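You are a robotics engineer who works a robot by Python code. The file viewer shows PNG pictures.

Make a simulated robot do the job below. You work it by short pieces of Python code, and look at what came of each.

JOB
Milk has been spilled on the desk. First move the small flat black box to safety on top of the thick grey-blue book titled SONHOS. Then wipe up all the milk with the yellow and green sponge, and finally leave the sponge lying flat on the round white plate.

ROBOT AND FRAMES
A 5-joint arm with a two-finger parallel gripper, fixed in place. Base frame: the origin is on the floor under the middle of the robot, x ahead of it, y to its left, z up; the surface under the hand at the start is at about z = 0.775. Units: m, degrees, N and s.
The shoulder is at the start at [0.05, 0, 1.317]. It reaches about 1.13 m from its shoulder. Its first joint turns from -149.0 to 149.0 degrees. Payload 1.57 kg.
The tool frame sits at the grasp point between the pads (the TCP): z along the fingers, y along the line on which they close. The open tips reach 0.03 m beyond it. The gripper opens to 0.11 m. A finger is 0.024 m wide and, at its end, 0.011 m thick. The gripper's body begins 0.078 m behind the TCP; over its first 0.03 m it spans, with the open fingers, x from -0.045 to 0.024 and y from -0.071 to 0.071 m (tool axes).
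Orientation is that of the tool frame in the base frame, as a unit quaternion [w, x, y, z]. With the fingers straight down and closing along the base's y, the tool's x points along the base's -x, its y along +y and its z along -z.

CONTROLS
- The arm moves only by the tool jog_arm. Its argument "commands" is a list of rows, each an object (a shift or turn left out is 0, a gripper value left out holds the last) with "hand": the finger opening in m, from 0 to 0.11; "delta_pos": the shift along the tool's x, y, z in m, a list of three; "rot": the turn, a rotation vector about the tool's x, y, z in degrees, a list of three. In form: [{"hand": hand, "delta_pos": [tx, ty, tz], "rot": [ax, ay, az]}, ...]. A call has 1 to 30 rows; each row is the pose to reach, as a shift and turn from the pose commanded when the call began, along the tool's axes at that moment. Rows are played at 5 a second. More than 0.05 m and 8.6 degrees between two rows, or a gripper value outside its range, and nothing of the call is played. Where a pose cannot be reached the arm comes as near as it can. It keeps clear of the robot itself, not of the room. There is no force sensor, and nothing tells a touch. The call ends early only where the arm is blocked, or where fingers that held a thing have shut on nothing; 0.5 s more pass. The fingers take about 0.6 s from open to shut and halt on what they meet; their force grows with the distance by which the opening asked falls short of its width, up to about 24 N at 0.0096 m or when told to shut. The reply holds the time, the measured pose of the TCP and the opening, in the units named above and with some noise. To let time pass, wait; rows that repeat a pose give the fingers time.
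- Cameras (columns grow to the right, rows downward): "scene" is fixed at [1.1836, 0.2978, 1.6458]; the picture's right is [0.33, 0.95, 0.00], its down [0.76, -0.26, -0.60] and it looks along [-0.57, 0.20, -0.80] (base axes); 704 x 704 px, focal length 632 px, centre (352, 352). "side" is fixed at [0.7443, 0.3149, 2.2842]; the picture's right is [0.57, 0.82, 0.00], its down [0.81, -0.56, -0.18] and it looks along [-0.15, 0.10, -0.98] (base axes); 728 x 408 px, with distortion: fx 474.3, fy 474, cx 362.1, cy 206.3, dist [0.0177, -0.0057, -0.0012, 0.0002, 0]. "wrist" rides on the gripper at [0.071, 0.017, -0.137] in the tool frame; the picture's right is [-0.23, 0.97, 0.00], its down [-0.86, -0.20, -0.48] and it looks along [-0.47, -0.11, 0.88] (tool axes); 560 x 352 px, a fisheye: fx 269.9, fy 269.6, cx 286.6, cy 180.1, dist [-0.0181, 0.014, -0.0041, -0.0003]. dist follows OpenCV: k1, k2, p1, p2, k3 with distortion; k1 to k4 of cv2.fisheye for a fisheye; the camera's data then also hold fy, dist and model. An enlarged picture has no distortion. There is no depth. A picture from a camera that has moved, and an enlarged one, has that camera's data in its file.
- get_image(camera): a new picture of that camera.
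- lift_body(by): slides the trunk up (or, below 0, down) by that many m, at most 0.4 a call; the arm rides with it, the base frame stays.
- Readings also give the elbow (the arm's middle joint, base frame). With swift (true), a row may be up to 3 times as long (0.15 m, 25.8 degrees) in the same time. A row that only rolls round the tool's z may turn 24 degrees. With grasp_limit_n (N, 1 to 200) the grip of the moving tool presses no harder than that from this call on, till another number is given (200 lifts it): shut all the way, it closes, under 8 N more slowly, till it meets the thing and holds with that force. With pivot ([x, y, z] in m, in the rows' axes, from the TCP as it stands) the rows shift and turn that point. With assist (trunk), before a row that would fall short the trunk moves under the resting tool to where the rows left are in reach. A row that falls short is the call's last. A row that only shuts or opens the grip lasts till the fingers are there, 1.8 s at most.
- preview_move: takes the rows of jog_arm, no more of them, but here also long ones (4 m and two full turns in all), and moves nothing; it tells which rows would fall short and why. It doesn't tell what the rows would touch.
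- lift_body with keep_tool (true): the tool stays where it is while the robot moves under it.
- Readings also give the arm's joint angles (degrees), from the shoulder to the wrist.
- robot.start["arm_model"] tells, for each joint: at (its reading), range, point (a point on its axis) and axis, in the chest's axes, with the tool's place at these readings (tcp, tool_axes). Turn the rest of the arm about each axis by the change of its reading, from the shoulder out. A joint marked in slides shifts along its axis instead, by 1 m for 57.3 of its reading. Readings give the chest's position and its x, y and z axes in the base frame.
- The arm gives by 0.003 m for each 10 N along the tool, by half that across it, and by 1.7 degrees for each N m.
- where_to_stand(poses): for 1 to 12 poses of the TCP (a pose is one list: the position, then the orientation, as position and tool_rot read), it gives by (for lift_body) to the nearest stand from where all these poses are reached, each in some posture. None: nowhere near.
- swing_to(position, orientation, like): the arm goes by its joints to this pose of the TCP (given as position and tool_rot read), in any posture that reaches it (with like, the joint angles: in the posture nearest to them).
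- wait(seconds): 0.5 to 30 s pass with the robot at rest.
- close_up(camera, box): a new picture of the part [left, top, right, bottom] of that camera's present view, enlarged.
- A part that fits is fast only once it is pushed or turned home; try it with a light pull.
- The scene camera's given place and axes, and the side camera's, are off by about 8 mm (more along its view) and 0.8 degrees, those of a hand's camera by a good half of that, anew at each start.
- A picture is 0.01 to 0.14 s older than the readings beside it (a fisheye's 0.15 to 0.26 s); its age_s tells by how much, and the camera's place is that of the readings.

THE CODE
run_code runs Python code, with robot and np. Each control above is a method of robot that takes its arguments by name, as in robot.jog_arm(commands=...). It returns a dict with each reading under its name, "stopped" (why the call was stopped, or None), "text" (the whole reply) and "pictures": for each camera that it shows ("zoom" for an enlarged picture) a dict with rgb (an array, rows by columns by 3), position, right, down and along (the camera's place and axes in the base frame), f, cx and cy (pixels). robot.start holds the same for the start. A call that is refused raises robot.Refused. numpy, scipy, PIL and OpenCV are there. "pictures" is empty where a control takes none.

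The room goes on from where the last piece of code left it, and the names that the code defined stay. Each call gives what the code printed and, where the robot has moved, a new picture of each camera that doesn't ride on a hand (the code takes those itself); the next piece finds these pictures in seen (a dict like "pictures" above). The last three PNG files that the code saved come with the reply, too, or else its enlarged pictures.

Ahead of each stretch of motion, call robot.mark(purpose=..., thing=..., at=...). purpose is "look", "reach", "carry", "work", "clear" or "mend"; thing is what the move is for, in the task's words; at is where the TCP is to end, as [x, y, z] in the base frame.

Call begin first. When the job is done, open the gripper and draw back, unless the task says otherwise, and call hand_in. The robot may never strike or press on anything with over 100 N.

Request:
begin()

```text
The code runs in /workdir/runs/start0.
time_s: 0.0
position: [0.1841, 0.5591, 1.0798]
tool_rot: [-0.001, 0.0, 1.0, -0.001]
width: 0.11
joint angles: [-76.6, 0.0, 0.0, 3.2, 0.0, -90.0, 76.5]
elbow: [0.1626, 0.4607, 1.3161]
trunk travel left (down, up): [-0.812, 0.158]
chest position: [-0.0003, 0.0002, 1.3176]
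chest axes: [[1.0, 0.0, 0.0001], [0.0, 1.0, -0.0001], [-0.0001, 0.0001, 1.0]]
at 0 s; pictures: scene, side
```

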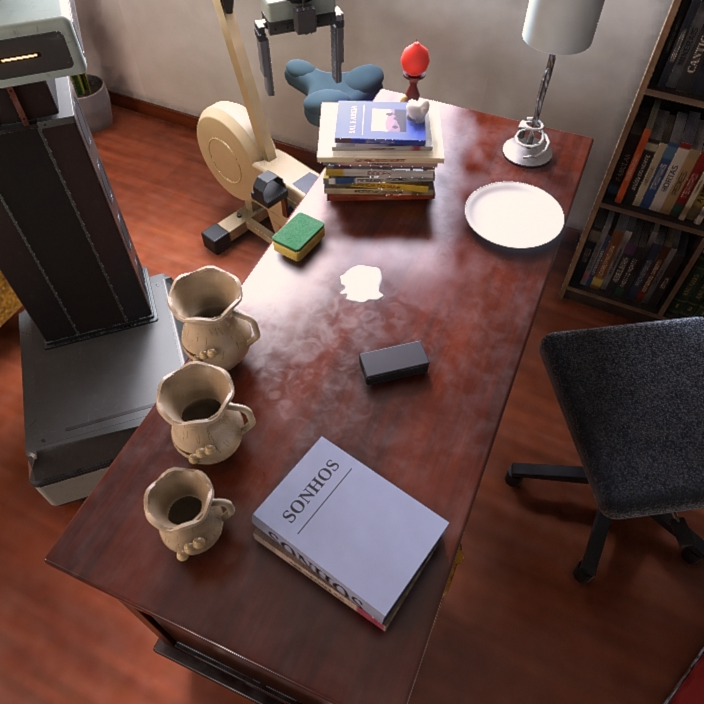

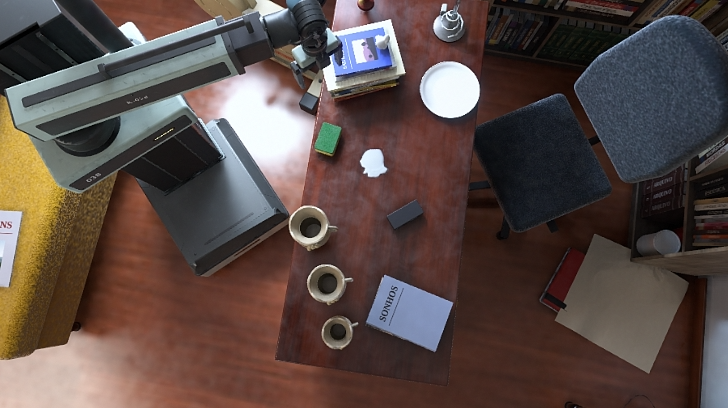

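```python
import numpy as np, cv2
from PIL import Image
s=robot.start
print(s.keys())
print(s['arm_model'])
print(s['text'])
for k,v in s['pictures'].items():
    print(k,{a:b for a,b in v.items() if a!='rgb'})
def sv(p,n): Image.fromarray(np.asarray(p['rgb']).astype(np.uint8)).save(n)
Z={}
Z['box']=robot.close_up(camera='scene',box=[330,300,460,430])['pictures']['zoom']
Z['sp']=robot.close_up(camera='scene',box=[255,190,395,330])['pictures']['zoom']
Z['book']=robot.close_up(camera='scene',box=[230,410,470,650])['pictures']['zoom']
for k in Z: sv(Z[k],k+'.png'); print({a:b for a,b in Z[k].items() if a!='rgb'},Z[k]['rgb'].shape)
```

```text
dict_keys(['stopped', 'text', 'time_s', 'position', 'tool_rot', 'width', 'joint angles', 'elbow', 'trunk travel left (down, up)', 'chest position', 'chest axes', 'pictures', 'arm_model'])
{'at': [-76.56, 0.01, 0.0, 3.21, 0.0, -90.0, 76.55], 'range': [[-147.0, 147.0], [0.0, 0.0], [0.0, 0.0], [0.0, 22.0], [-164.0, 164.0], [-115.0, 115.0], [-172.0, 172.0]], 'point': [[0.0501, -0.0001, -0.1098], [0.0501, -0.0001, 0.0002], [0.1431, 0.389, 0.0002], [0.1607, 0.4629, 0.0002], [0.1607, 0.4629, 0.0002], [0.184, 0.5601, 0.0002], [0.184, 0.5602, -0.0648]], 'axis': [[-0.0001, 0.0001, -1.0], [0.0, 0.0, 0.0], [0.0, 0.0, 0.0], [0.2325, 0.9726, 0.0001], [0.2325, 0.9726, 0.0001], [0.9726, -0.2325, -0.0001], [-0.0001, 0.0001, -1.0]], 'slides': [False, False, False, True, False, False, False], 'tcp': [0.184, 0.5602, -0.2378], 'tool_axes': [[-1.0, -0.0002, 0.0001], [-0.0002, 1.0, 0.0001], [-0.0001, 0.0001, -1.0]]}
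time_s: 0.0
position: [0.1841, 0.5591, 1.0798]
tool_rot: [-0.001, 0.0, 1.0, -0.001]
width: 0.11
joint angles: [-76.6, 0.0, 0.0, 3.2, 0.0, -90.0, 76.5]
elbow: [0.1626, 0.4607, 1.3161]
trunk travel left (down, up): [-0.812, 0.158]
chest position: [-0.0003, 0.0002, 1.3176]
chest axes: [[1.0, 0.0, 0.0001], [0.0, 1.0, -0.0001], [-0.0001, 0.0001, 1.0]]
scene {'position': array([1.1836, 0.2978, 1.6458]), 'right': array([0.326 , 0.9454, 0.    ]), 'down': array([ 0.7552, -0.2605, -0.6015]), 'along': array([-0.5686,  0.1961, -0.7989]), 'f': 631.9, 'cx': 352.0, 'cy': 352.0, 'age_s': 0.041}
wrist {'position': array([0.1126, 0.575 , 1.2154]), 'right': array([ 2.266e-01,  9.740e-01, -6.000e-04]), 'down': array([ 0.8555, -0.1987,  0.4781]), 'along': array([ 0.4656, -0.1089, -0.8783]), 'f': 269.9, 'cx': 286.6, 'cy': 180.1, 'fy': 269.6, 'dist': array([-0.0181,  0.014 , -0.0041, -0.0003]), 'model': 'fisheye', 'age_s': 0.183}
side {'position': array([0.7443, 0.3149, 2.2842]), 'right': array([0.567 , 0.8237, 0.    ]), 'down': array([ 0.8095, -0.5572, -0.185 ]), 'along': array([-0.1524,  0.1049, -0.9827]), 'f': 474.3, 'cx': 362.1, 'cy': 206.3, 'fy': 474.0, 'dist': array([ 0.0177, -0.0057, -0.0012,  0.0002,  0.    ]), 'model': 'radial', 'age_s': 0.052}
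{'position': array([1.1836, 0.2978, 1.6458]), 'right': array([0.326 , 0.9454, 0.    ]), 'down': array([ 0.7552, -0.2605, -0.6015]), 'along': array([-0.5686,  0.1961, -0.7989]), 'f': 3422.2, 'cx': 119.1, 'cy': 281.6, 'age_s': 0.041} (704, 704, 3)
{'position': array([1.1836, 0.2978, 1.6458]), 'right': array([0.326 , 0.9454, 0.    ]), 'down': array([ 0.7552, -0.2605, -0.6015]), 'along': array([-0.5686,  0.1961, -0.7989]), 'f': 3177.8, 'cx': 487.8, 'cy': 814.6, 'age_s': 0.041} (704, 704, 3)
{'position': array([1.1836, 0.2978, 1.6458]), 'right': array([0.326 , 0.9454, 0.    ]), 'down': array([ 0.7552, -0.2605, -0.6015]), 'along': array([-0.5686,  0.1961, -0.7989]), 'f': 1853.7, 'cx': 357.9, 'cy': -170.1, 'age_s': 0.041} (704, 704, 3)
at 0 s; pictures: box.png, sp.png, book.png
```

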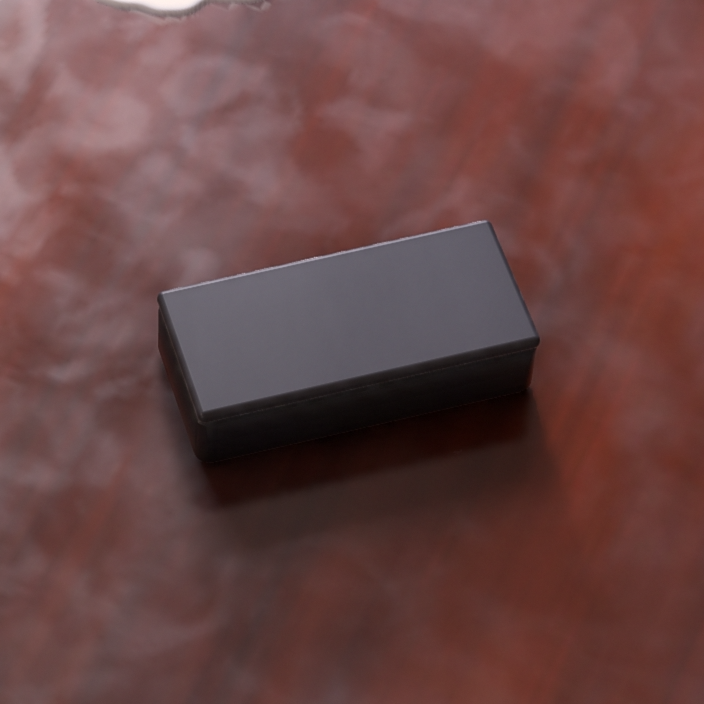

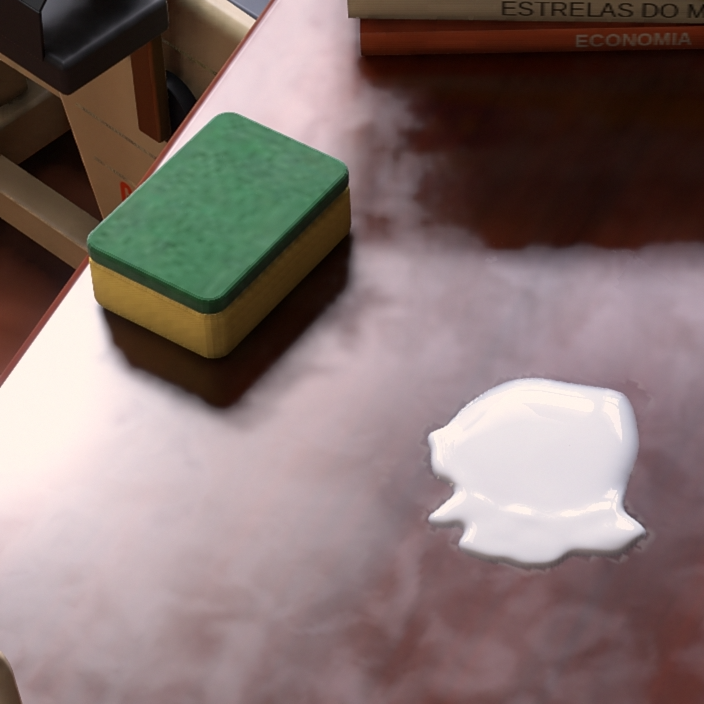

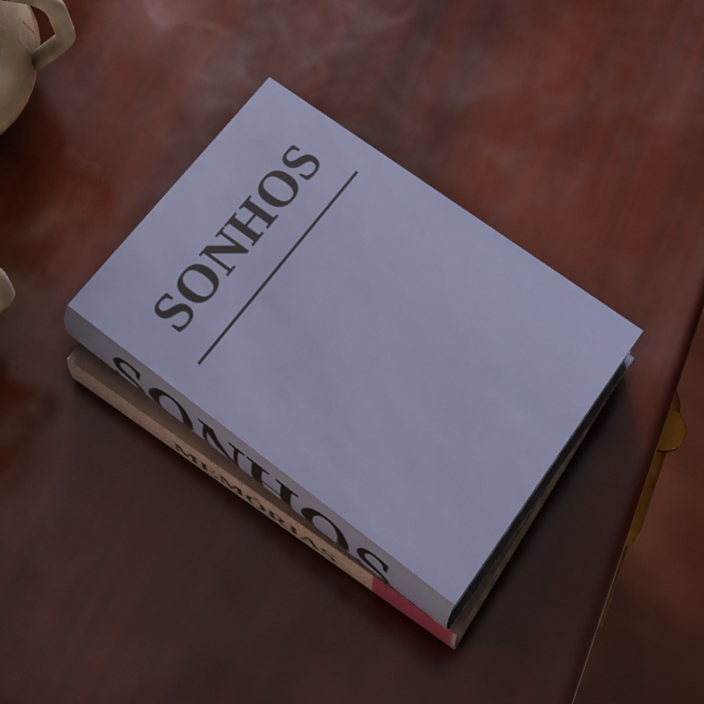

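```python
Z['sbox']=robot.close_up(camera='side',box=[345,175,465,255])['pictures']['zoom']
Z['ssp']=robot.close_up(camera='side',box=[290,105,420,195])['pictures']['zoom']
Z['sbook']=robot.close_up(camera='side',box=[330,260,490,390])['pictures']['zoom']
for k in ['sbox','ssp','sbook']: sv(Z[k],k+'.png'); print({a:b for a,b in Z[k].items() if a!='rgb'},Z[k]['rgb'].shape)
```

```text
{'position': array([0.7443, 0.3149, 2.2842]), 'right': array([0.567 , 0.8237, 0.    ]), 'down': array([ 0.8095, -0.5572, -0.185 ]), 'along': array([-0.1524,  0.1049, -0.9827]), 'f': 2420.1, 'cx': 145.3, 'cy': 159.8, 'age_s': 0.052} (409, 728, 3)
{'position': array([0.7443, 0.3149, 2.2842]), 'right': array([0.567 , 0.8237, 0.    ]), 'down': array([ 0.8095, -0.5572, -0.185 ]), 'along': array([-0.1524,  0.1049, -0.9827]), 'f': 2157.0, 'cx': 396.2, 'cy': 460.0, 'age_s': 0.052} (409, 728, 3)
{'position': array([0.7443, 0.3149, 2.2842]), 'right': array([0.567 , 0.8237, 0.    ]), 'down': array([ 0.8095, -0.5572, -0.185 ]), 'along': array([-0.1524,  0.1049, -0.9827]), 'f': 1492.1, 'cx': 213.5, 'cy': -169.0, 'age_s': 0.052} (409, 728, 3)
at 0 s; pictures: sbox.png, ssp.png, sbook.png
```

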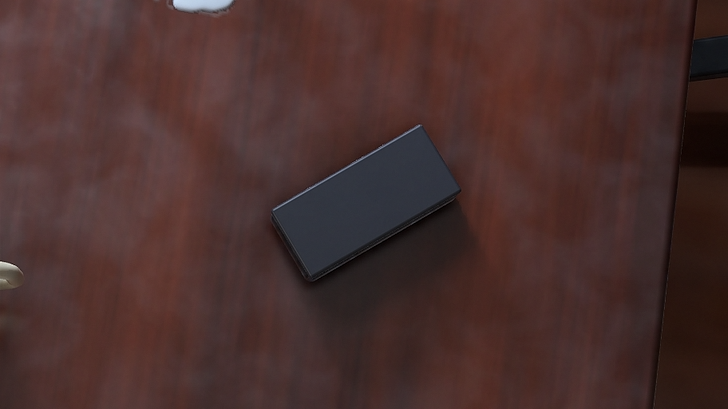

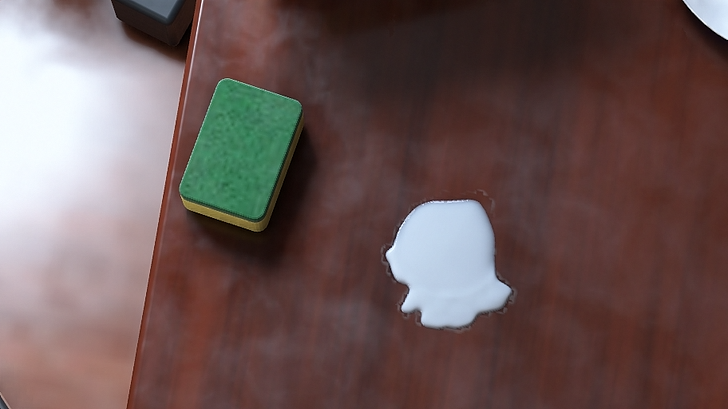

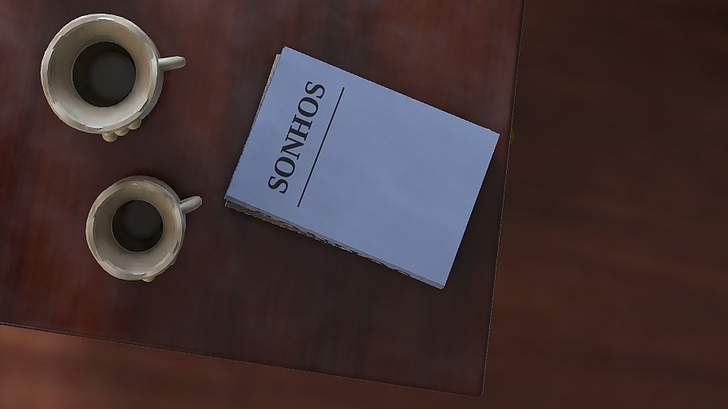

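```python
def ray(p,uv):
    u,v=uv
    fx=p['f']; fy=p.get('fy',fx)
    K=np.array([[fx,0,p['cx']],[0,fy,p['cy']],[0,0,1.]])
    pt=np.array([[[u,v]]],float)
    m=p.get('model')
    if m=='fisheye': x,y=cv2.fisheye.undistortPoints(pt,K,np.array(p['dist'],float))[0,0]
    elif m=='radial': x,y=cv2.undistortPoints(pt,K,np.array(p['dist'],float))[0,0]
    else: x,y=(u-p['cx'])/fx,(v-p['cy'])/fy
    d=x*np.array(p['right'])+y*np.array(p['down'])+np.array(p['along'])
    return np.array(p['position'],float),d/np.linalg.norm(d)
def onz(p,uv,z):
    o,d=ray(p,uv); return o+d*(z-o[2])/d[2]
def tri(obs):
    A=np.zeros((3,3));b=np.zeros(3);R=[ray(p,uv) for p,uv in obs]
    for o,d in R:
        M=np.eye(3)-np.outer(d,d);A+=M;b+=M@o
    X=np.linalg.solve(A,b)
    return X,[np.linalg.norm(np.cross(X-o,d)) for o,d in R]
np.set_printoptions(precision=4,suppress=True)
pairs={'boxA':('box',(160,293),'sbox',(272,209)),'boxB':('box',(488,221),'sbox',(420,124)),'boxC':('box',(540,340),'sbox',(461,190)),'boxD':('box',(202,414),'sbox',(309,277)),
'bk1':('book',(269,77),'sbook',(285,46)),'bk2':('book',(643,331),'sbook',(500,134)),'bk3':('book',(455,603),'sbook',(444,285)),'bk4':('book',(69,305),'sbook',(226,194)),
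'milk1':('sp',(646,531),'ssp',(512,290)),'milk2':('sp',(429,519),'ssp',(401,309)),'milk3':('sp',(460,545),'ssp',(422,324)),'milk4':('sp',(429,437),'ssp',(386,254)),
'sp1':('sp',(227,108),'ssp',(221,76)),'sp2':('sp',(354,167),'ssp',(305,102)),'sp3':('sp',(214,304),'ssp',(262,223)),'sp4':('sp',(83,241),'ssp',(177,194))}
for k,(a,u,b,v) in pairs.items():
    X,e=tri([(Z[a],u),(Z[b],v)]);print(k,X,np.round(e,4), onz(Z[a],u,.775),onz(Z[b],v,.775))
w=robot.get_image(camera='wrist')['pictures']['wrist']; W0=w
Image.fromarray(w['rgb']).resize((1120,704),Image.LANCZOS).save('w.png')
Z['grip']=robot.close_up(camera='scene',box=[230,0,370,140])['pictures']['zoom'];sv(Z['grip'],'grip.png')
Z['sgrip']=robot.close_up(camera='side',box=[240,0,420,101])['pictures']['zoom'];sv(Z['sgrip'],'sgrip.png')
```

```text
boxA [0.583  0.5202 0.7899] [0.0017 0.0017] [0.5723 0.5224 0.775 ] [0.5817 0.524  0.775 ]
boxB [0.5915 0.6277 0.7918] [0.002 0.002] [0.5795 0.6321 0.775 ] [0.5903 0.6331 0.775 ]
boxC [0.6404 0.6242 0.7928] [0.0018 0.0018] [0.6287 0.6292 0.775 ] [0.6396 0.6296 0.775 ]
boxD [0.6315 0.5154 0.7917] [0.0006 0.0006] [0.6207 0.5191 0.775 ] [0.6304 0.5183 0.775 ]
bk1 [0.7318 0.4069 0.8243] [0.0007 0.0007] [0.7046 0.4127 0.775 ] [0.7315 0.4107 0.775 ]
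bk2 [0.9166 0.5284 0.8288] [0.0003 0.0003] [0.8989 0.5433 0.775 ] [0.9231 0.5366 0.775 ]
bk3 [0.999  0.4036 0.8272] [0.001 0.001] [0.9874 0.4114 0.775 ] [1.0079 0.4058 0.775 ]
bk4 [0.8145 0.2816 0.8198] [0.0006 0.0006] [0.7945 0.2813 0.775 ] [0.8167 0.28   0.775 ]
milk1 [0.4525 0.6149 0.7663] [0.0027 0.0027] [0.4594 0.6091 0.775 ] [0.4547 0.6158 0.775 ]
milk2 [0.4181 0.5411 0.7636] [0.0024 0.0024] [0.4277 0.5355 0.775 ] [0.4209 0.5417 0.775 ]
milk3 [0.4365 0.5469 0.7664] [0.0023 0.0023] [0.4436 0.5422 0.775 ] [0.4387 0.5479 0.775 ]
milk4 [0.3775 0.5551 0.7629] [0.0029 0.0029] [0.3883 0.5487 0.775 ] [0.3809 0.5561 0.775 ]
sp1 [0.2065 0.5269 0.7942] [0.0032 0.0032] [0.1843 0.5288 0.775 ] [0.2    0.5329 0.775 ]
sp2 [0.2577 0.5652 0.795 ] [0.004 0.004] [0.2357 0.5674 0.775 ] [0.2517 0.5726 0.775 ]
sp3 [0.3167 0.4896 0.7978] [0.0028 0.0028] [0.2932 0.4919 0.775 ] [0.3105 0.495  0.775 ]
sp4 [0.2632 0.4518 0.7944] [0.0027 0.0027] [0.242  0.4526 0.775 ] [0.2571 0.4563 0.775 ]
at 0 s; pictures: w.png, grip.png, sgrip.png
```

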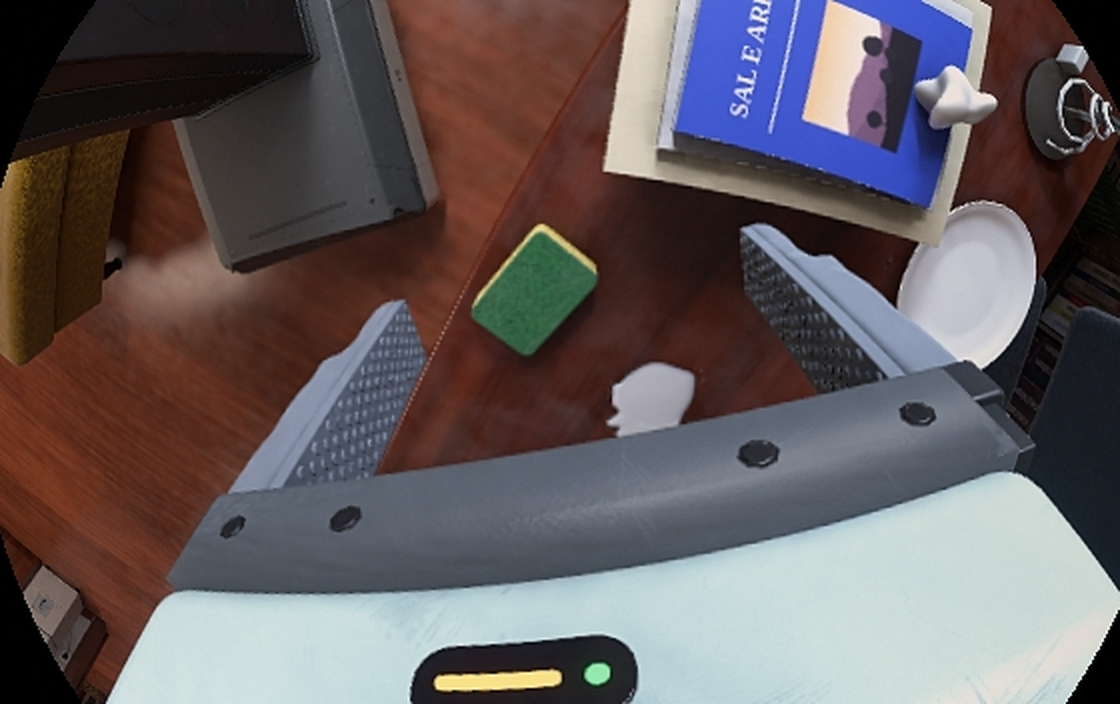

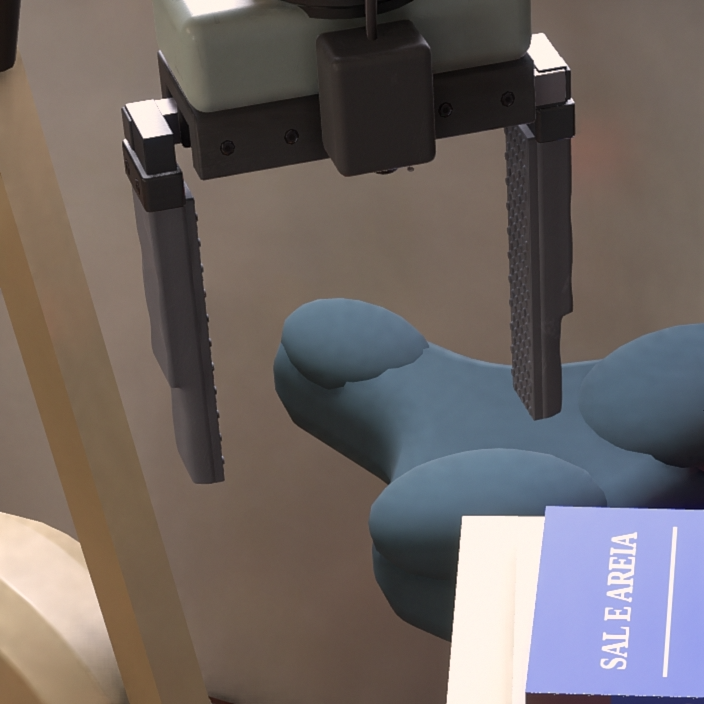

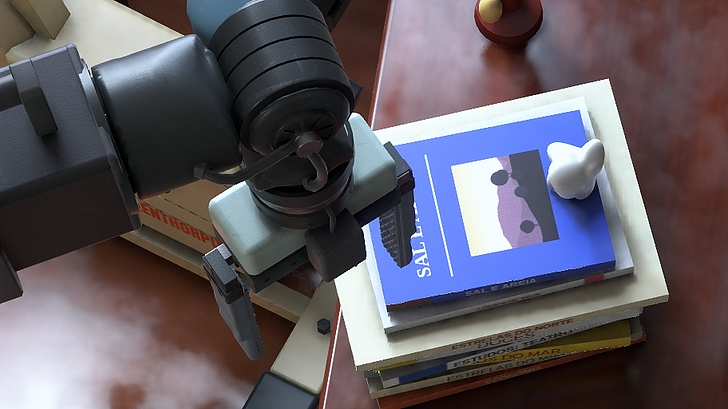

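```python
Z['wsp']=robot.close_up(camera='wrist',box=[200,95,400,225])['pictures']['zoom']
print({a:b for a,b in Z['wsp'].items() if a!='rgb'},Z['wsp']['rgb'].shape)
Image.fromarray(Z['wsp']['rgb']).resize((Z['wsp']['rgb'].shape[1]*2,Z['wsp']['rgb'].shape[0]*2),Image.LANCZOS).save('wsp.png')
Z['plate']=robot.close_up(camera='scene',box=[440,130,600,290])['pictures']['zoom'];sv(Z['plate'],'plate.png')
Z['splate']=robot.close_up(camera='side',box=[370,45,530,135])['pictures']['zoom'];sv(Z['splate'],'splate.png')
```

```text
{'position': array([0.1126, 0.575 , 1.2154]), 'right': array([ 0.2266,  0.974 , -0.0006]), 'down': array([ 0.8555, -0.1987,  0.4781]), 'along': array([ 0.4656, -0.1089, -0.8783]), 'f': 690.1, 'cx': 238.3, 'cy': 338.7, 'age_s': 0.183} (560, 560, 3)
at 0 s; pictures: wsp.png, plate.png, splate.png
```

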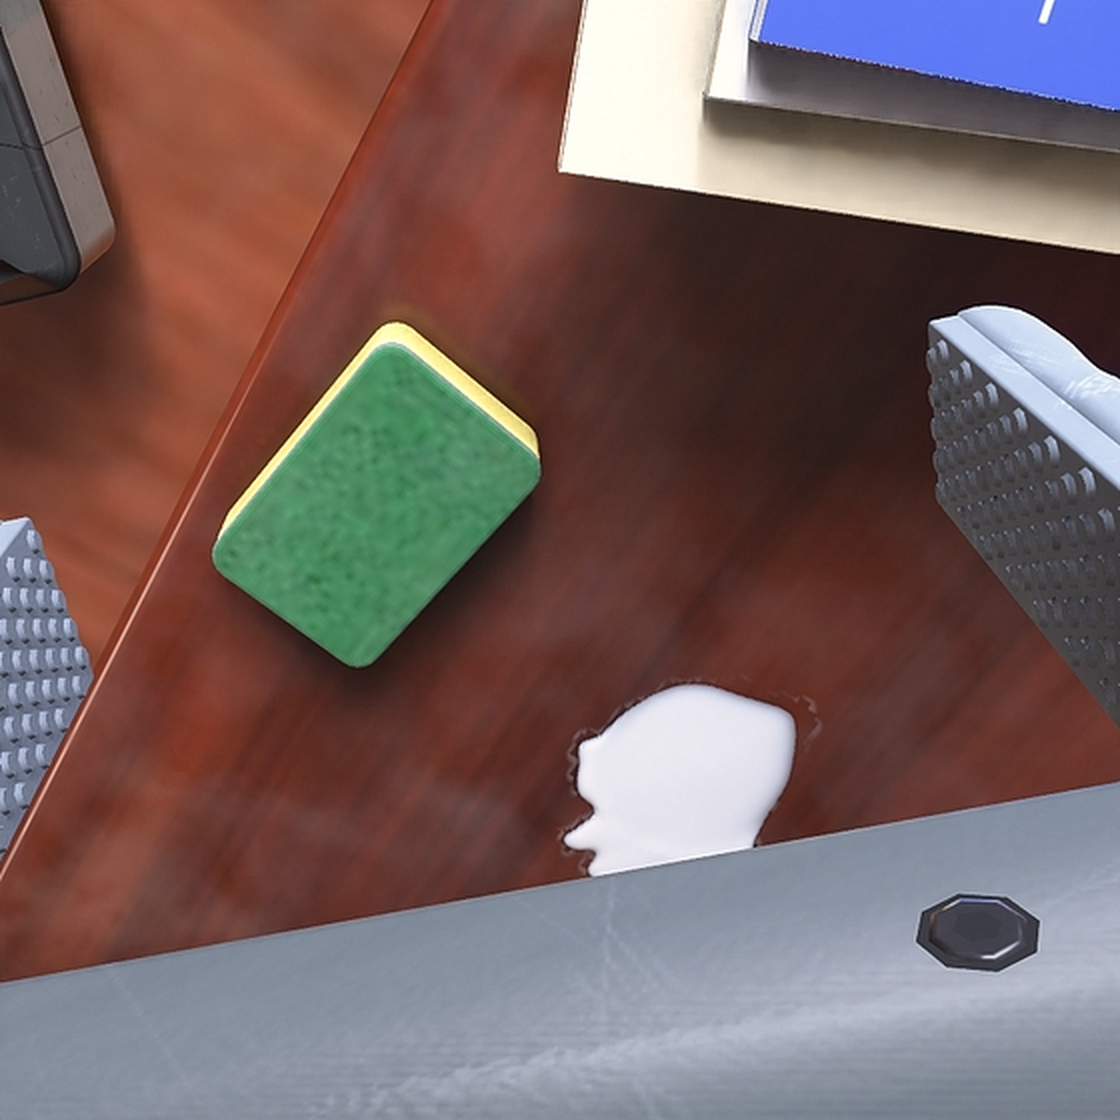

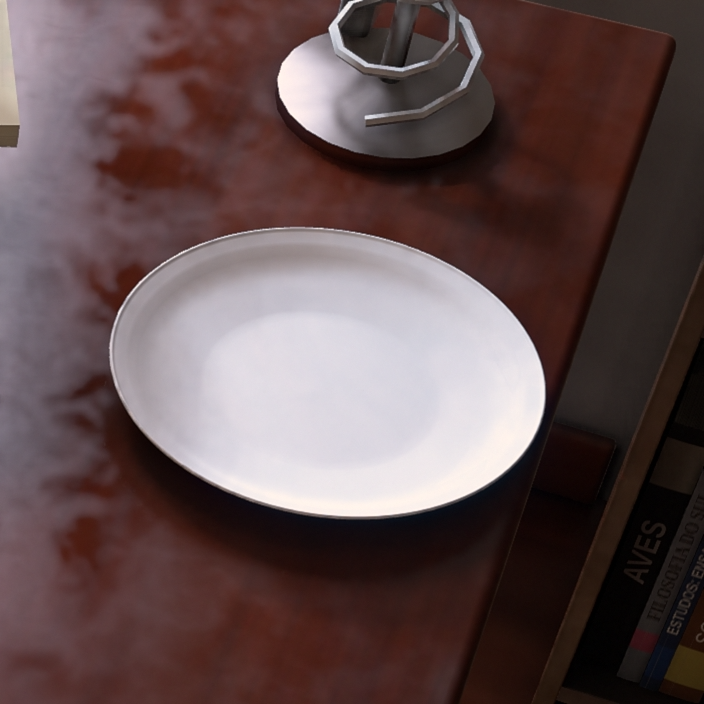

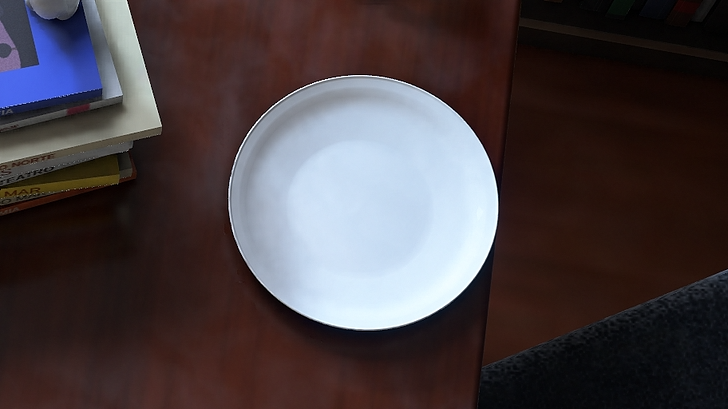

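```python
from scipy.spatial.transform import Rotation as Rot
from scipy.optimize import least_squares
def q2R(q): return Rot.from_quat([q[1],q[2],q[3],q[0]]).as_matrix()
def proj(p,X):
    Rm=np.array([p['right'],p['down'],p['along']]); c=Rm@(np.array(X)-np.array(p['position']))
    fx=p['f'];fy=p.get('fy',fx);m=p.get('model')
    x,y=c[0]/c[2],c[1]/c[2]
    if m=='fisheye':
        r=np.hypot(c[0],c[1]);th=np.arctan2(r,c[2]);k=p['dist'];td=th*(1+k[0]*th**2+k[1]*th**4+k[2]*th**6+k[3]*th**8);x,y=c[0]/r*td,c[1]/r*td
    elif m=='radial':
        k1,k2,p1,p2,k3=p['dist'];r2=x*x+y*y;g=1+k1*r2+k2*r2*r2+k3*r2**3
        x,y=x*g+2*p1*x*y+p2*(r2+2*x*x),y*g+p1*(r2+2*y*y)+2*p2*x*y
    return np.array([fx*x+p['cx'],fy*y+p['cy']])
P0=np.array(s['position']);R0=q2R(s['tool_rot'])
for sy in (1,-1):
  for sx in (1,-1):
    for yy in (.055,.066):
      X=P0+R0@np.array([sx*.012,sy*yy,.03])
      print(sx,sy,yy,'wsp',proj(Z['wsp'],X)*2,'grip',proj(Z['grip'],X),'sgrip',proj(Z['sgrip'],X))
def crop(p,box,sc,name,pts=[],grid=20):
    im=np.asarray(p['rgb'])[box[1]:box[3],box[0]:box[2]]
    im=cv2.resize(im,None,fx=sc,fy=sc,interpolation=cv2.INTER_CUBIC).copy()
    for u,v in pts:
        cv2.circle(im,(int(round((u-box[0])*sc)),int(round((v-box[1])*sc))),3,(0,255,0),1)
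    if name: Image.fromarray(im).save(name)
    return im
pts=[P0+R0@np.array([sx*.012,sy*yy,.03]) for sy in (1,-1) for sx in (1,-1) for yy in (.055,.066)]
crop(Z['grip'],[140,330,600,520],3,'a.png',[proj(Z['grip'],X) for X in pts])
crop(Z['sgrip'],[190,180,450,390],4,'b.png',[proj(Z['sgrip'],X) for X in pts])
crop(Z['wsp'],[0,100,560,400],2.5,'c.png',[proj(Z['wsp'],X) for X in pts]);
```

```text
1 1 0.055 wsp [898.0915 382.3115] grip [525.6057 377.951 ] sgrip [380.9319 253.9019]
1 1 0.066 wsp [989.1952 362.1703] grip [555.4005 372.5399] sgrip [394.0958 245.5811]
-1 1 0.055 wsp [913.513  557.8001] grip [547.1251 413.1797] sgrip [400.3175 280.4535]
-1 1 0.066 wsp [999.009  540.0767] grip [577.2453 407.6323] sgrip [413.5    272.0866]
1 -1 0.055 wsp [ 52.4058 569.2754] grip [221.1295 433.2477] sgrip [248.0031 337.9244]
1 -1 0.066 wsp [-26.1357 586.6393] grip [190.0133 438.8988] sgrip [234.5799 346.409 ]
-1 -1 0.055 wsp [116.2982 723.0635] grip [239.2396 469.8851] sgrip [267.1973 364.9435]
-1 -1 0.066 wsp [ 41.9284 738.4804] grip [207.7665 475.6817] sgrip [253.7544 373.4756]
at 0 s; pictures: a.png, b.png, c.png
```

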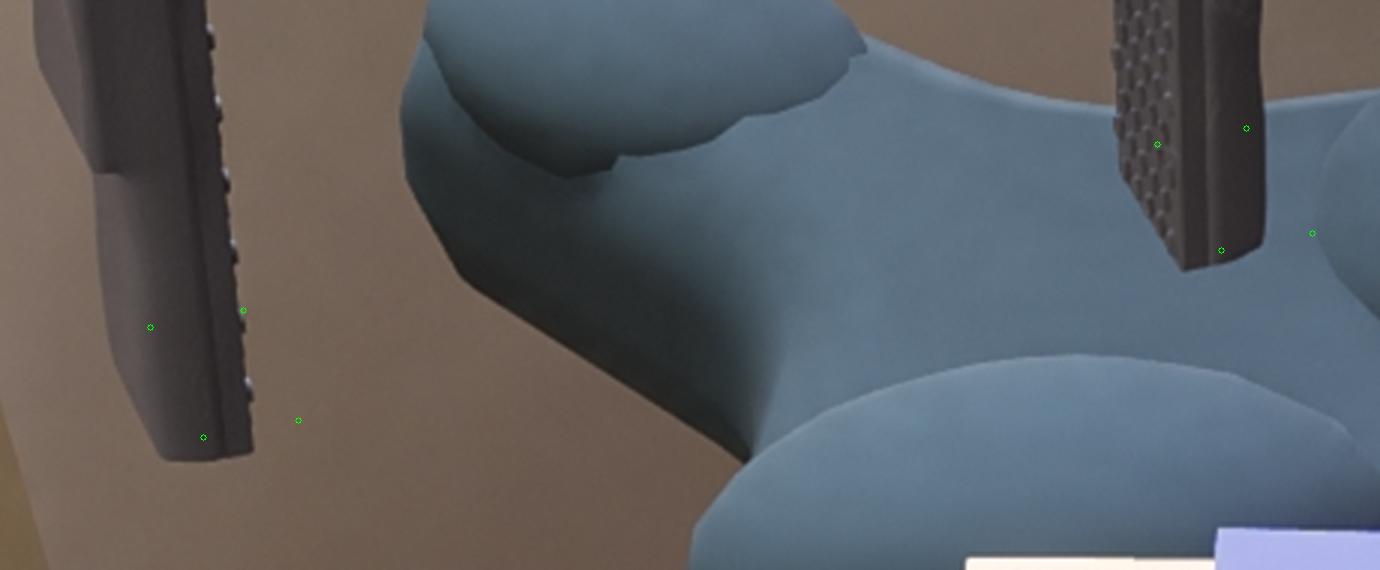

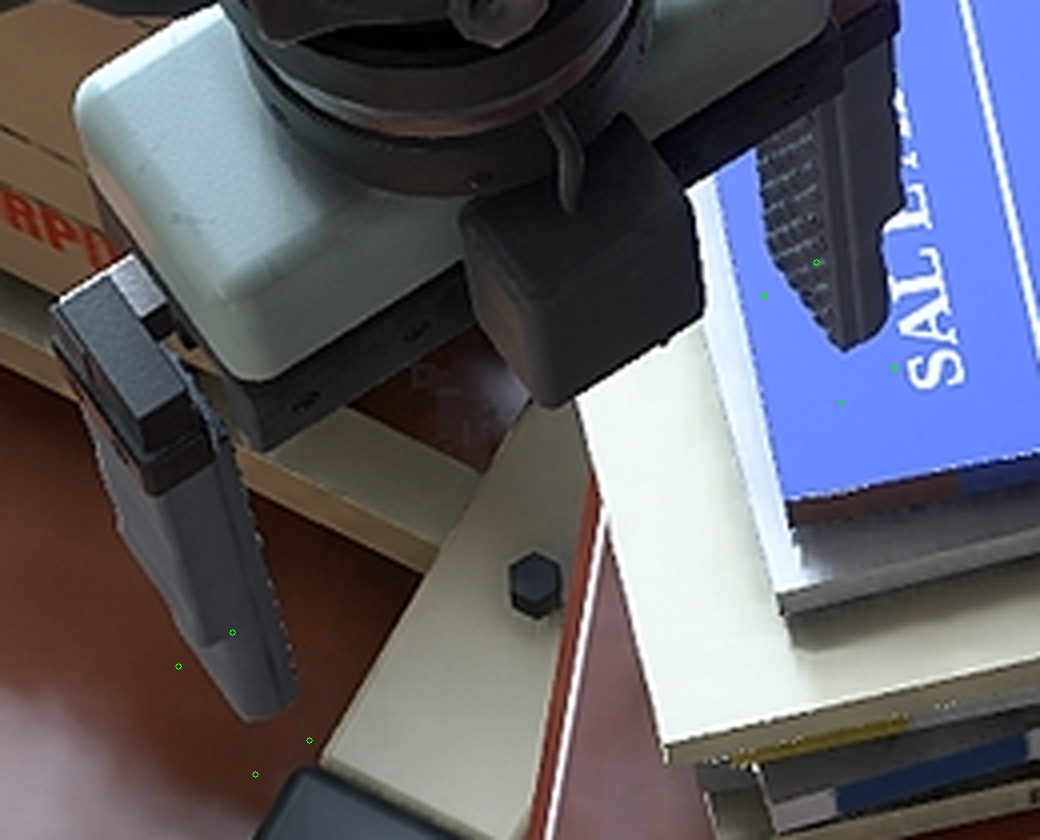

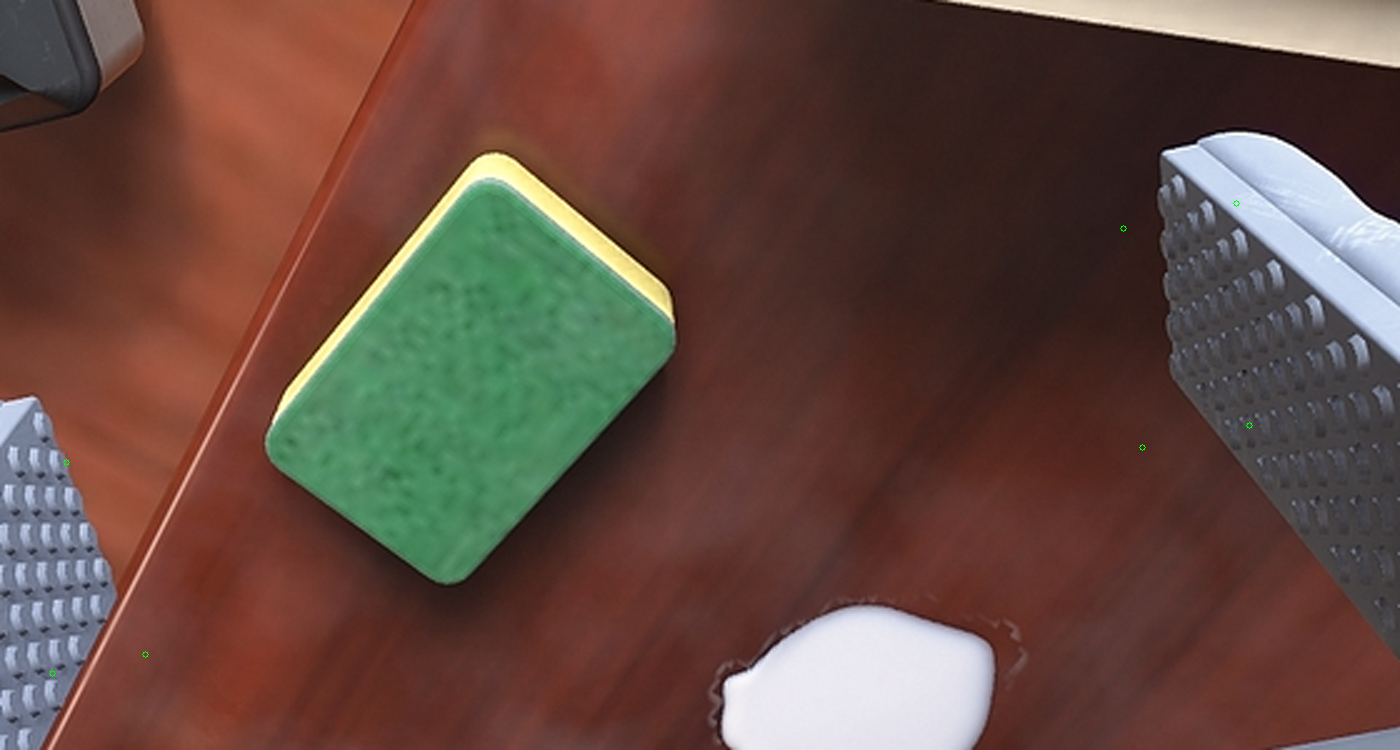

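```python
Z['stack']=robot.close_up(camera='scene',box=[305,65,455,215])['pictures']['zoom'];sv(Z['stack'],'stack.png')
Z['wstack']=robot.close_up(camera='wrist',box=[290,0,530,190])['pictures']['zoom'];crop(Z['wstack'],[0,0,560,560],2,'wstack.png')
crop(Z['sp'],[60,80,380,380],3.5,'a.png');
```

```text
at 0 s; pictures: stack.png, wstack.png, a.png
```

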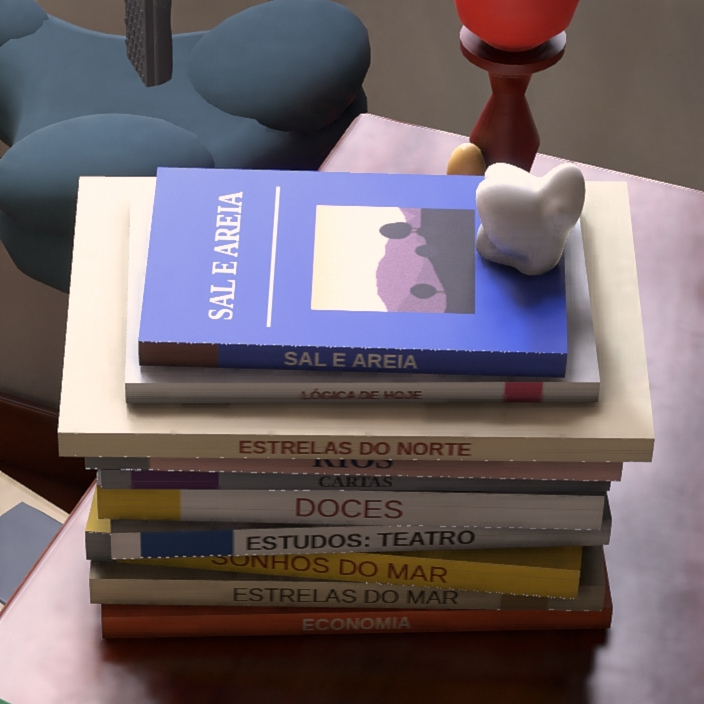

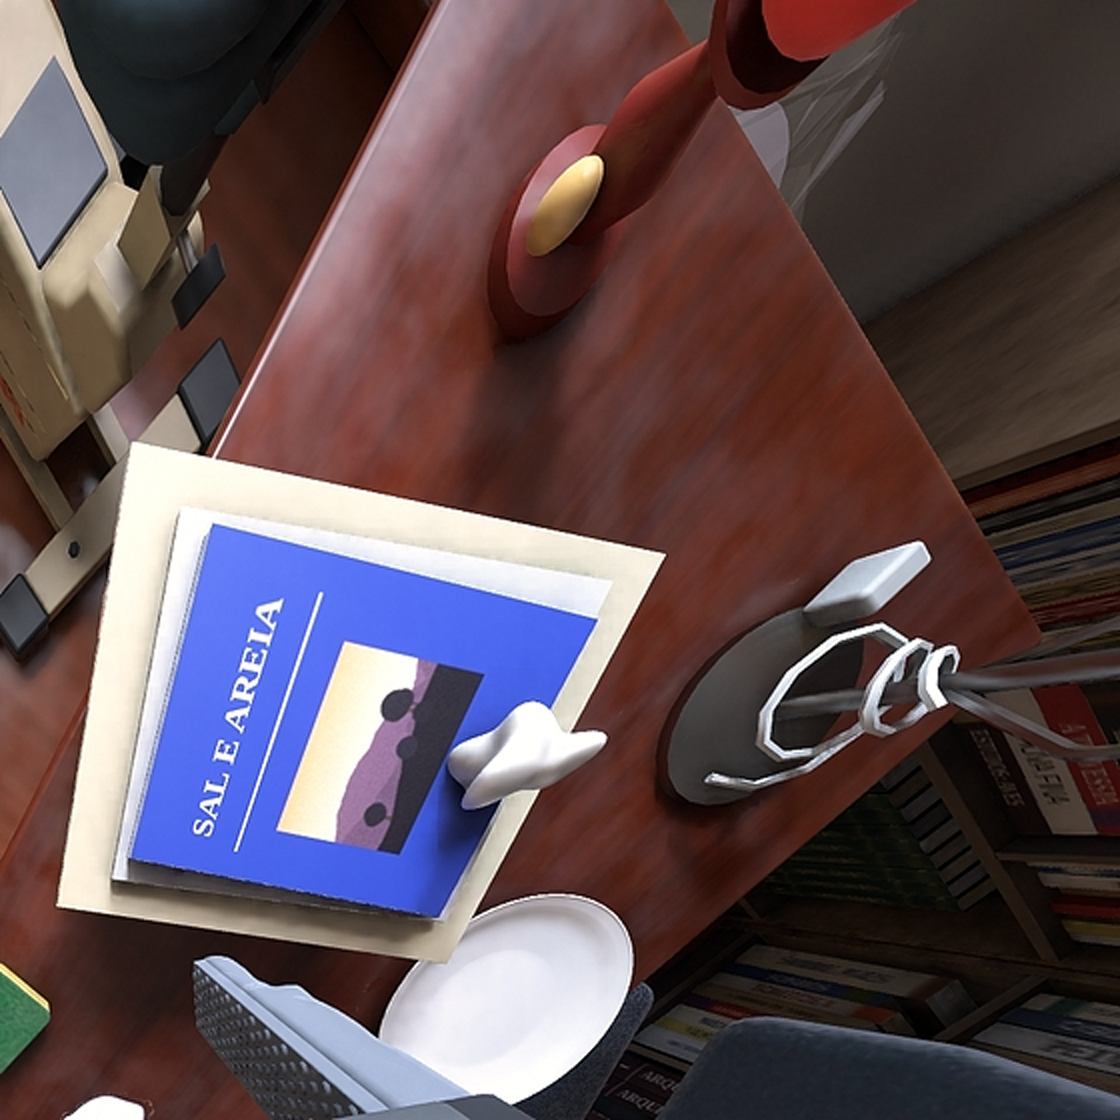

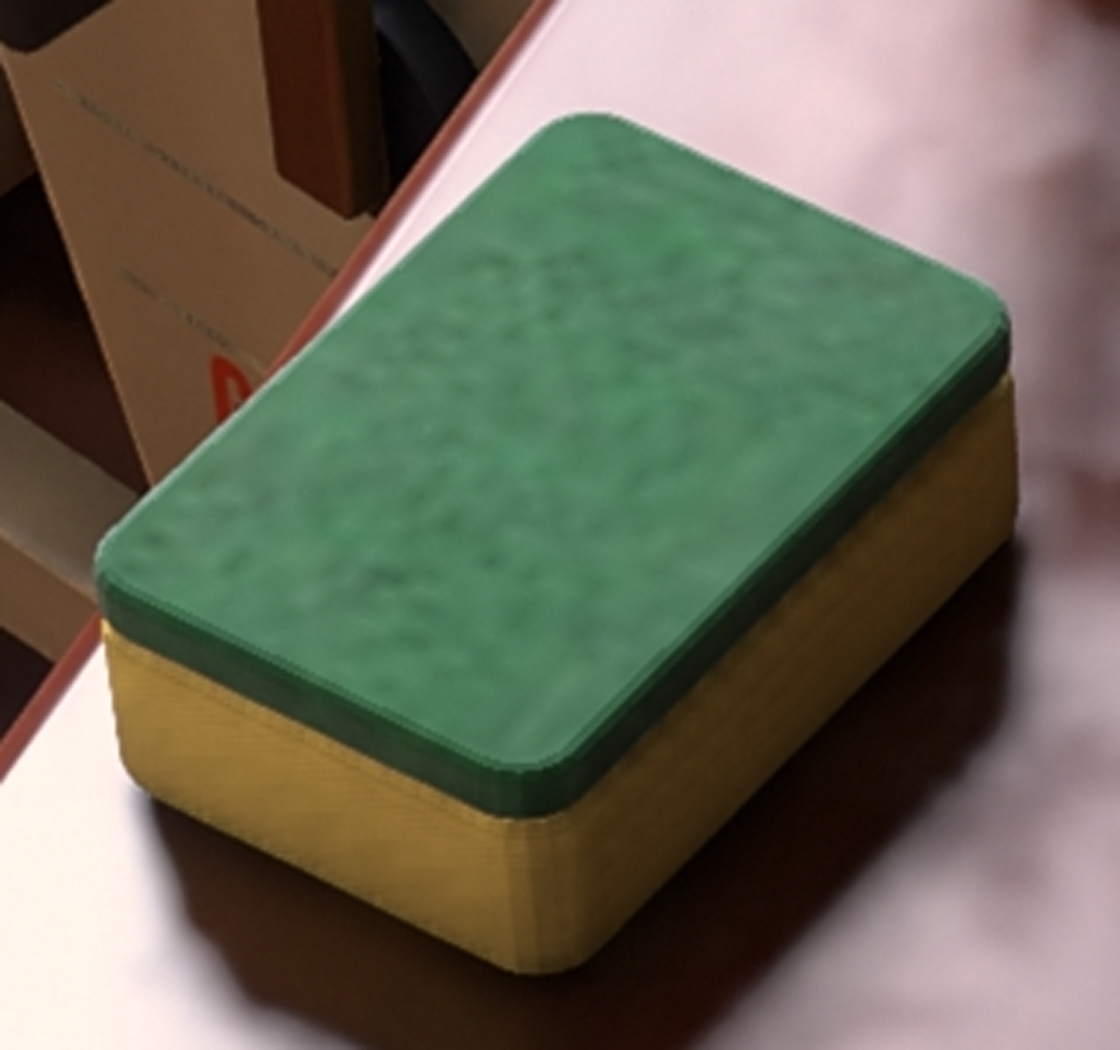

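```python
CAM={'box':'scene','sp':'scene','book':'scene','grip':'scene','plate':'scene','stack':'scene','sbox':'side','ssp':'side','sbook':'side','sgrip':'side','splate':'side','wsp':'wrist','wstack':'wrist'}
Z['scene0']=s['pictures']['scene'];Z['side0']=s['pictures']['side'];CAM['scene0']='scene';CAM['side0']='side'
OBS={k:[(a,u),(b,v)] for k,(a,u,b,v) in pairs.items()}
h=lambda u,v:(u/2,v/2)
OBS['milk2'].append(('wsp',h(565,840)));OBS['milk4'].append(('wsp',h(580,743)))
OBS['sp1']=[('sp',(60+585/3.5,80+93/3.5)),('ssp',(221,76)),('wsp',h(388,332))]
OBS['sp2']=[('sp',(60+1033/3.5,80+303/3.5)),('ssp',(304,102)),('wsp',h(549,467))]
OBS['sp3']=[('sp',(60+530/3.5,80+790/3.5)),('ssp',(262,222)),('wsp',h(361,677))]
OBS['sp4']=[('sp',(60+72/3.5,80+566/3.5)),('ssp',(177,194)),('wsp',h(204,559))]
OBS['cr1']=[('stack',(58,433)),('sgrip',(356.25,366.5)),('wsp',h(559,172)),('wstack',h(57,906))]
OBS['cr2']=[('stack',(654,439)),('sgrip',(668,293)),('splate',(161,126)),('wstack',h(447,964))]
OBS['cr3']=[('stack',(626,182)),('sgrip',(609,79)),('wstack',h(667,554))]
OBS['cr4']=[('stack',(79,177)),('wstack',h(132,442))]
OBS['bl4']=[('stack',(157,167)),('wstack',h(212,524))]
OBS['pic1']=[('stack',(311,310)),('sgrip',(467,257)),('wstack',h(276,831))]
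OBS['pic2']=[('stack',(475,314)),('sgrip',(558,239)),('wstack',h(400,854))]
OBS['pic3']=[('stack',(474,209)),('sgrip',(538,149)),('wstack',h(483,673))]
OBS['pic4']=[('stack',(316,205)),('sgrip',(451,166)),('wstack',h(344,642))]
KN=[]
def addfinger(P,R,wd,key,sx,sy,uv): KN.append((key,uv,P,R,wd,sx,sy))
for key,sx,sy,uv in [('grip',-1,1,(534.3,420.3)),('grip',1,1,(513.3,388.3)),('grip',-1,-1,(224.7,481)),('sgrip',-1,1,(400.75,268)),('sgrip',-1,-1,(264.5,354.25)),('sgrip',1,1,(381.7,241.7)),('wsp',1,1,(464.4,161.2)),('wsp',-1,1,(468.8,248.8)),('wsp',1,-1,(14.4,258.4)),('wsp',-1,-1,(46.8,339.2))]:
    addfinger(P0,R0,.11,key,sx,sy,uv)
LEVEL=[['milk1','milk2','milk3','milk4'],['boxA','boxB','boxC','boxD'],['sp1','sp2','sp3','sp4'],['bk1','bk2','bk3','bk4'],['cr1','cr2','cr3','cr4'],['pic1','pic2','pic3','pic4','bl4']]
def corr(p,c):
    Rm=np.array([p['right'],p['down'],p['along']]).T
    q=dict(p);q['position']=np.array(p['position'])+Rm@c[:3]
    R2=Rm@Rot.from_rotvec(c[3:]).as_matrix()
    q['right'],q['down'],q['along']=R2.T
    return q
CC={}
def BA(tz_sigma=.005,verbose=True):
    global CC,PT
    names=list(OBS)
    X0=[tri([(Z[k],uv) for k,uv in OBS[n]])[0] for n in names]
    cams=['scene','side','wrist']
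    def res(x,det=False):
        C={c:x[6*i:6*i+6] for i,c in enumerate(cams)}
        fg=x[18:21]
        X=dict(zip(names,x[21:].reshape(-1,3)))
        Zc={k:corr(Z[k],C[CAM[k]]) for k in CAM}
        r=[];lab=[]
        for n in names:
            for k,uv in OBS[n]:
                sg=1.2 if CAM[k]!='scene' else 1.6
                if n[:2] in('sp','mi') or n in('bk3','bk4'): sg*=1.5
                r+=list((proj(Zc[k],X[n])-uv)/sg);lab+=[(n,k)]*2
        for k,uv,P,R,wd,sx,sy in KN:
            Xf=P+R@np.array([sx*(.012+fg[0]),sy*(wd/2+fg[1]),.03+fg[2]])
            r+=list((proj(Zc[k],Xf)-uv)/(2.5 if CAM[k]!='wrist' else 2.));lab+=[('f',k,sx,sy)]*2
        for c in cams:
            f=.6 if c=='wrist' else 1
            r+=list(C[c]/(np.array([.005,.005,.009,.008,.008,.008])*f));lab+=[c]*6
        r+=list((fg-[0,.0005,0])/.0007);lab+=['fg']*3
        for L in LEVEL:
            m=np.mean([X[n][2] for n in L]);r+=[(X[n][2]-m)/.0007 for n in L];lab+=[('lev',n) for n in L]
        r.append((X['milk1'][2]-.7765)/tz_sigma);lab.append('tz')
        if det: return C,X,fg,r,lab
        return np.array(r)
    o=least_squares(res,np.r_[np.zeros(21),np.ravel(X0)],x_scale=.01,loss='soft_l1',f_scale=2)
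    CC,PT,fg,r,lab=res(o.x,True)
    sd=np.sqrt(np.diag(np.linalg.inv(o.jac.T@o.jac)))[21:].reshape(-1,3)
    if verbose:
        for c in CC: print(c,CC[c][:3],np.degrees(CC[c][3:]))
        print('fg',fg,'rms',np.sqrt(np.mean(np.square(r))),[(l,round(v,1)) for l,v in zip(lab,r) if abs(v)>2])
        for n,d in zip(names,sd): print(n,PT[n],d)
def C(k): return corr(Z[k],CC[CAM[k]])
BA(.02)
```

```text
scene [-0.0038 -0.0033 -0.0077] [-0.1602  0.2463  0.5158]
side [0.0017 0.0013 0.0029] [-0.2224 -0.0427 -0.0736]
wrist [-0.0006  0.0059  0.0079] [-0.0398  0.2048 -0.2197]
fg [-0.0005  0.0008  0.0001] rms 0.4295205934832207 [(('pic1', 'sgrip'), np.float64(2.6))]
boxA [0.5908 0.5165 0.8014] [0.0023 0.0015 0.0025]
boxB [0.599  0.6234 0.8014] [0.0023 0.0017 0.0025]
boxC [0.6471 0.6201 0.8015] [0.0024 0.0018 0.0025]
boxD [0.6382 0.5122 0.8016] [0.0024 0.0017 0.0025]
bk1 [0.7374 0.4036 0.8355] [0.003  0.002  0.0036]
bk2 [0.9209 0.5244 0.8354] [0.0036 0.0025 0.0037]
bk3 [1.0026 0.3997 0.8354] [0.0041 0.0028 0.0037]
bk4 [0.82   0.2792 0.8354] [0.0034 0.0026 0.0037]
milk1 [0.4613 0.6111 0.7765] [0.0019 0.0015 0.0022]
milk2 [0.4285 0.5374 0.7766] [0.0017 0.0013 0.0021]
milk3 [0.4451 0.5438 0.7766] [0.0019 0.0014 0.0022]
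milk4 [0.3883 0.5513 0.7763] [0.0016 0.0012 0.0021]
sp1 [0.2184 0.5243 0.8074] [0.0012 0.001  0.0019]
sp2 [0.2693 0.5619 0.8075] [0.0012 0.001  0.0019]
sp3 [0.3263 0.4867 0.808 ] [0.0014 0.0011 0.0019]
sp4 [0.2748 0.449  0.8077] [0.0013 0.0011 0.0018]
cr1 [0.1722 0.5798 0.8902] [0.0007 0.0006 0.0015]
cr2 [0.2598 0.8128 0.8903] [0.0012 0.0015 0.0016]
cr3 [0.0841 0.8796 0.8906] [0.0014 0.0018 0.0017]
cr4 [-0.004   0.6464  0.8906] [0.0015 0.001  0.0017]
bl4 [0.0348 0.671  0.9128] [0.0013 0.001  0.0016]
pic1 [0.1569 0.6974 0.9125] [0.001  0.001  0.0015]
pic2 [0.1832 0.762  0.9125] [0.0011 0.0012 0.0015]
pic3 [0.1122 0.7911 0.9126] [0.0012 0.0014 0.0016]
pic4 [0.0861 0.7273 0.9128] [0.0011 0.0011 0.0016]
at 0 s; pictures: none, as the robot has not moved
```

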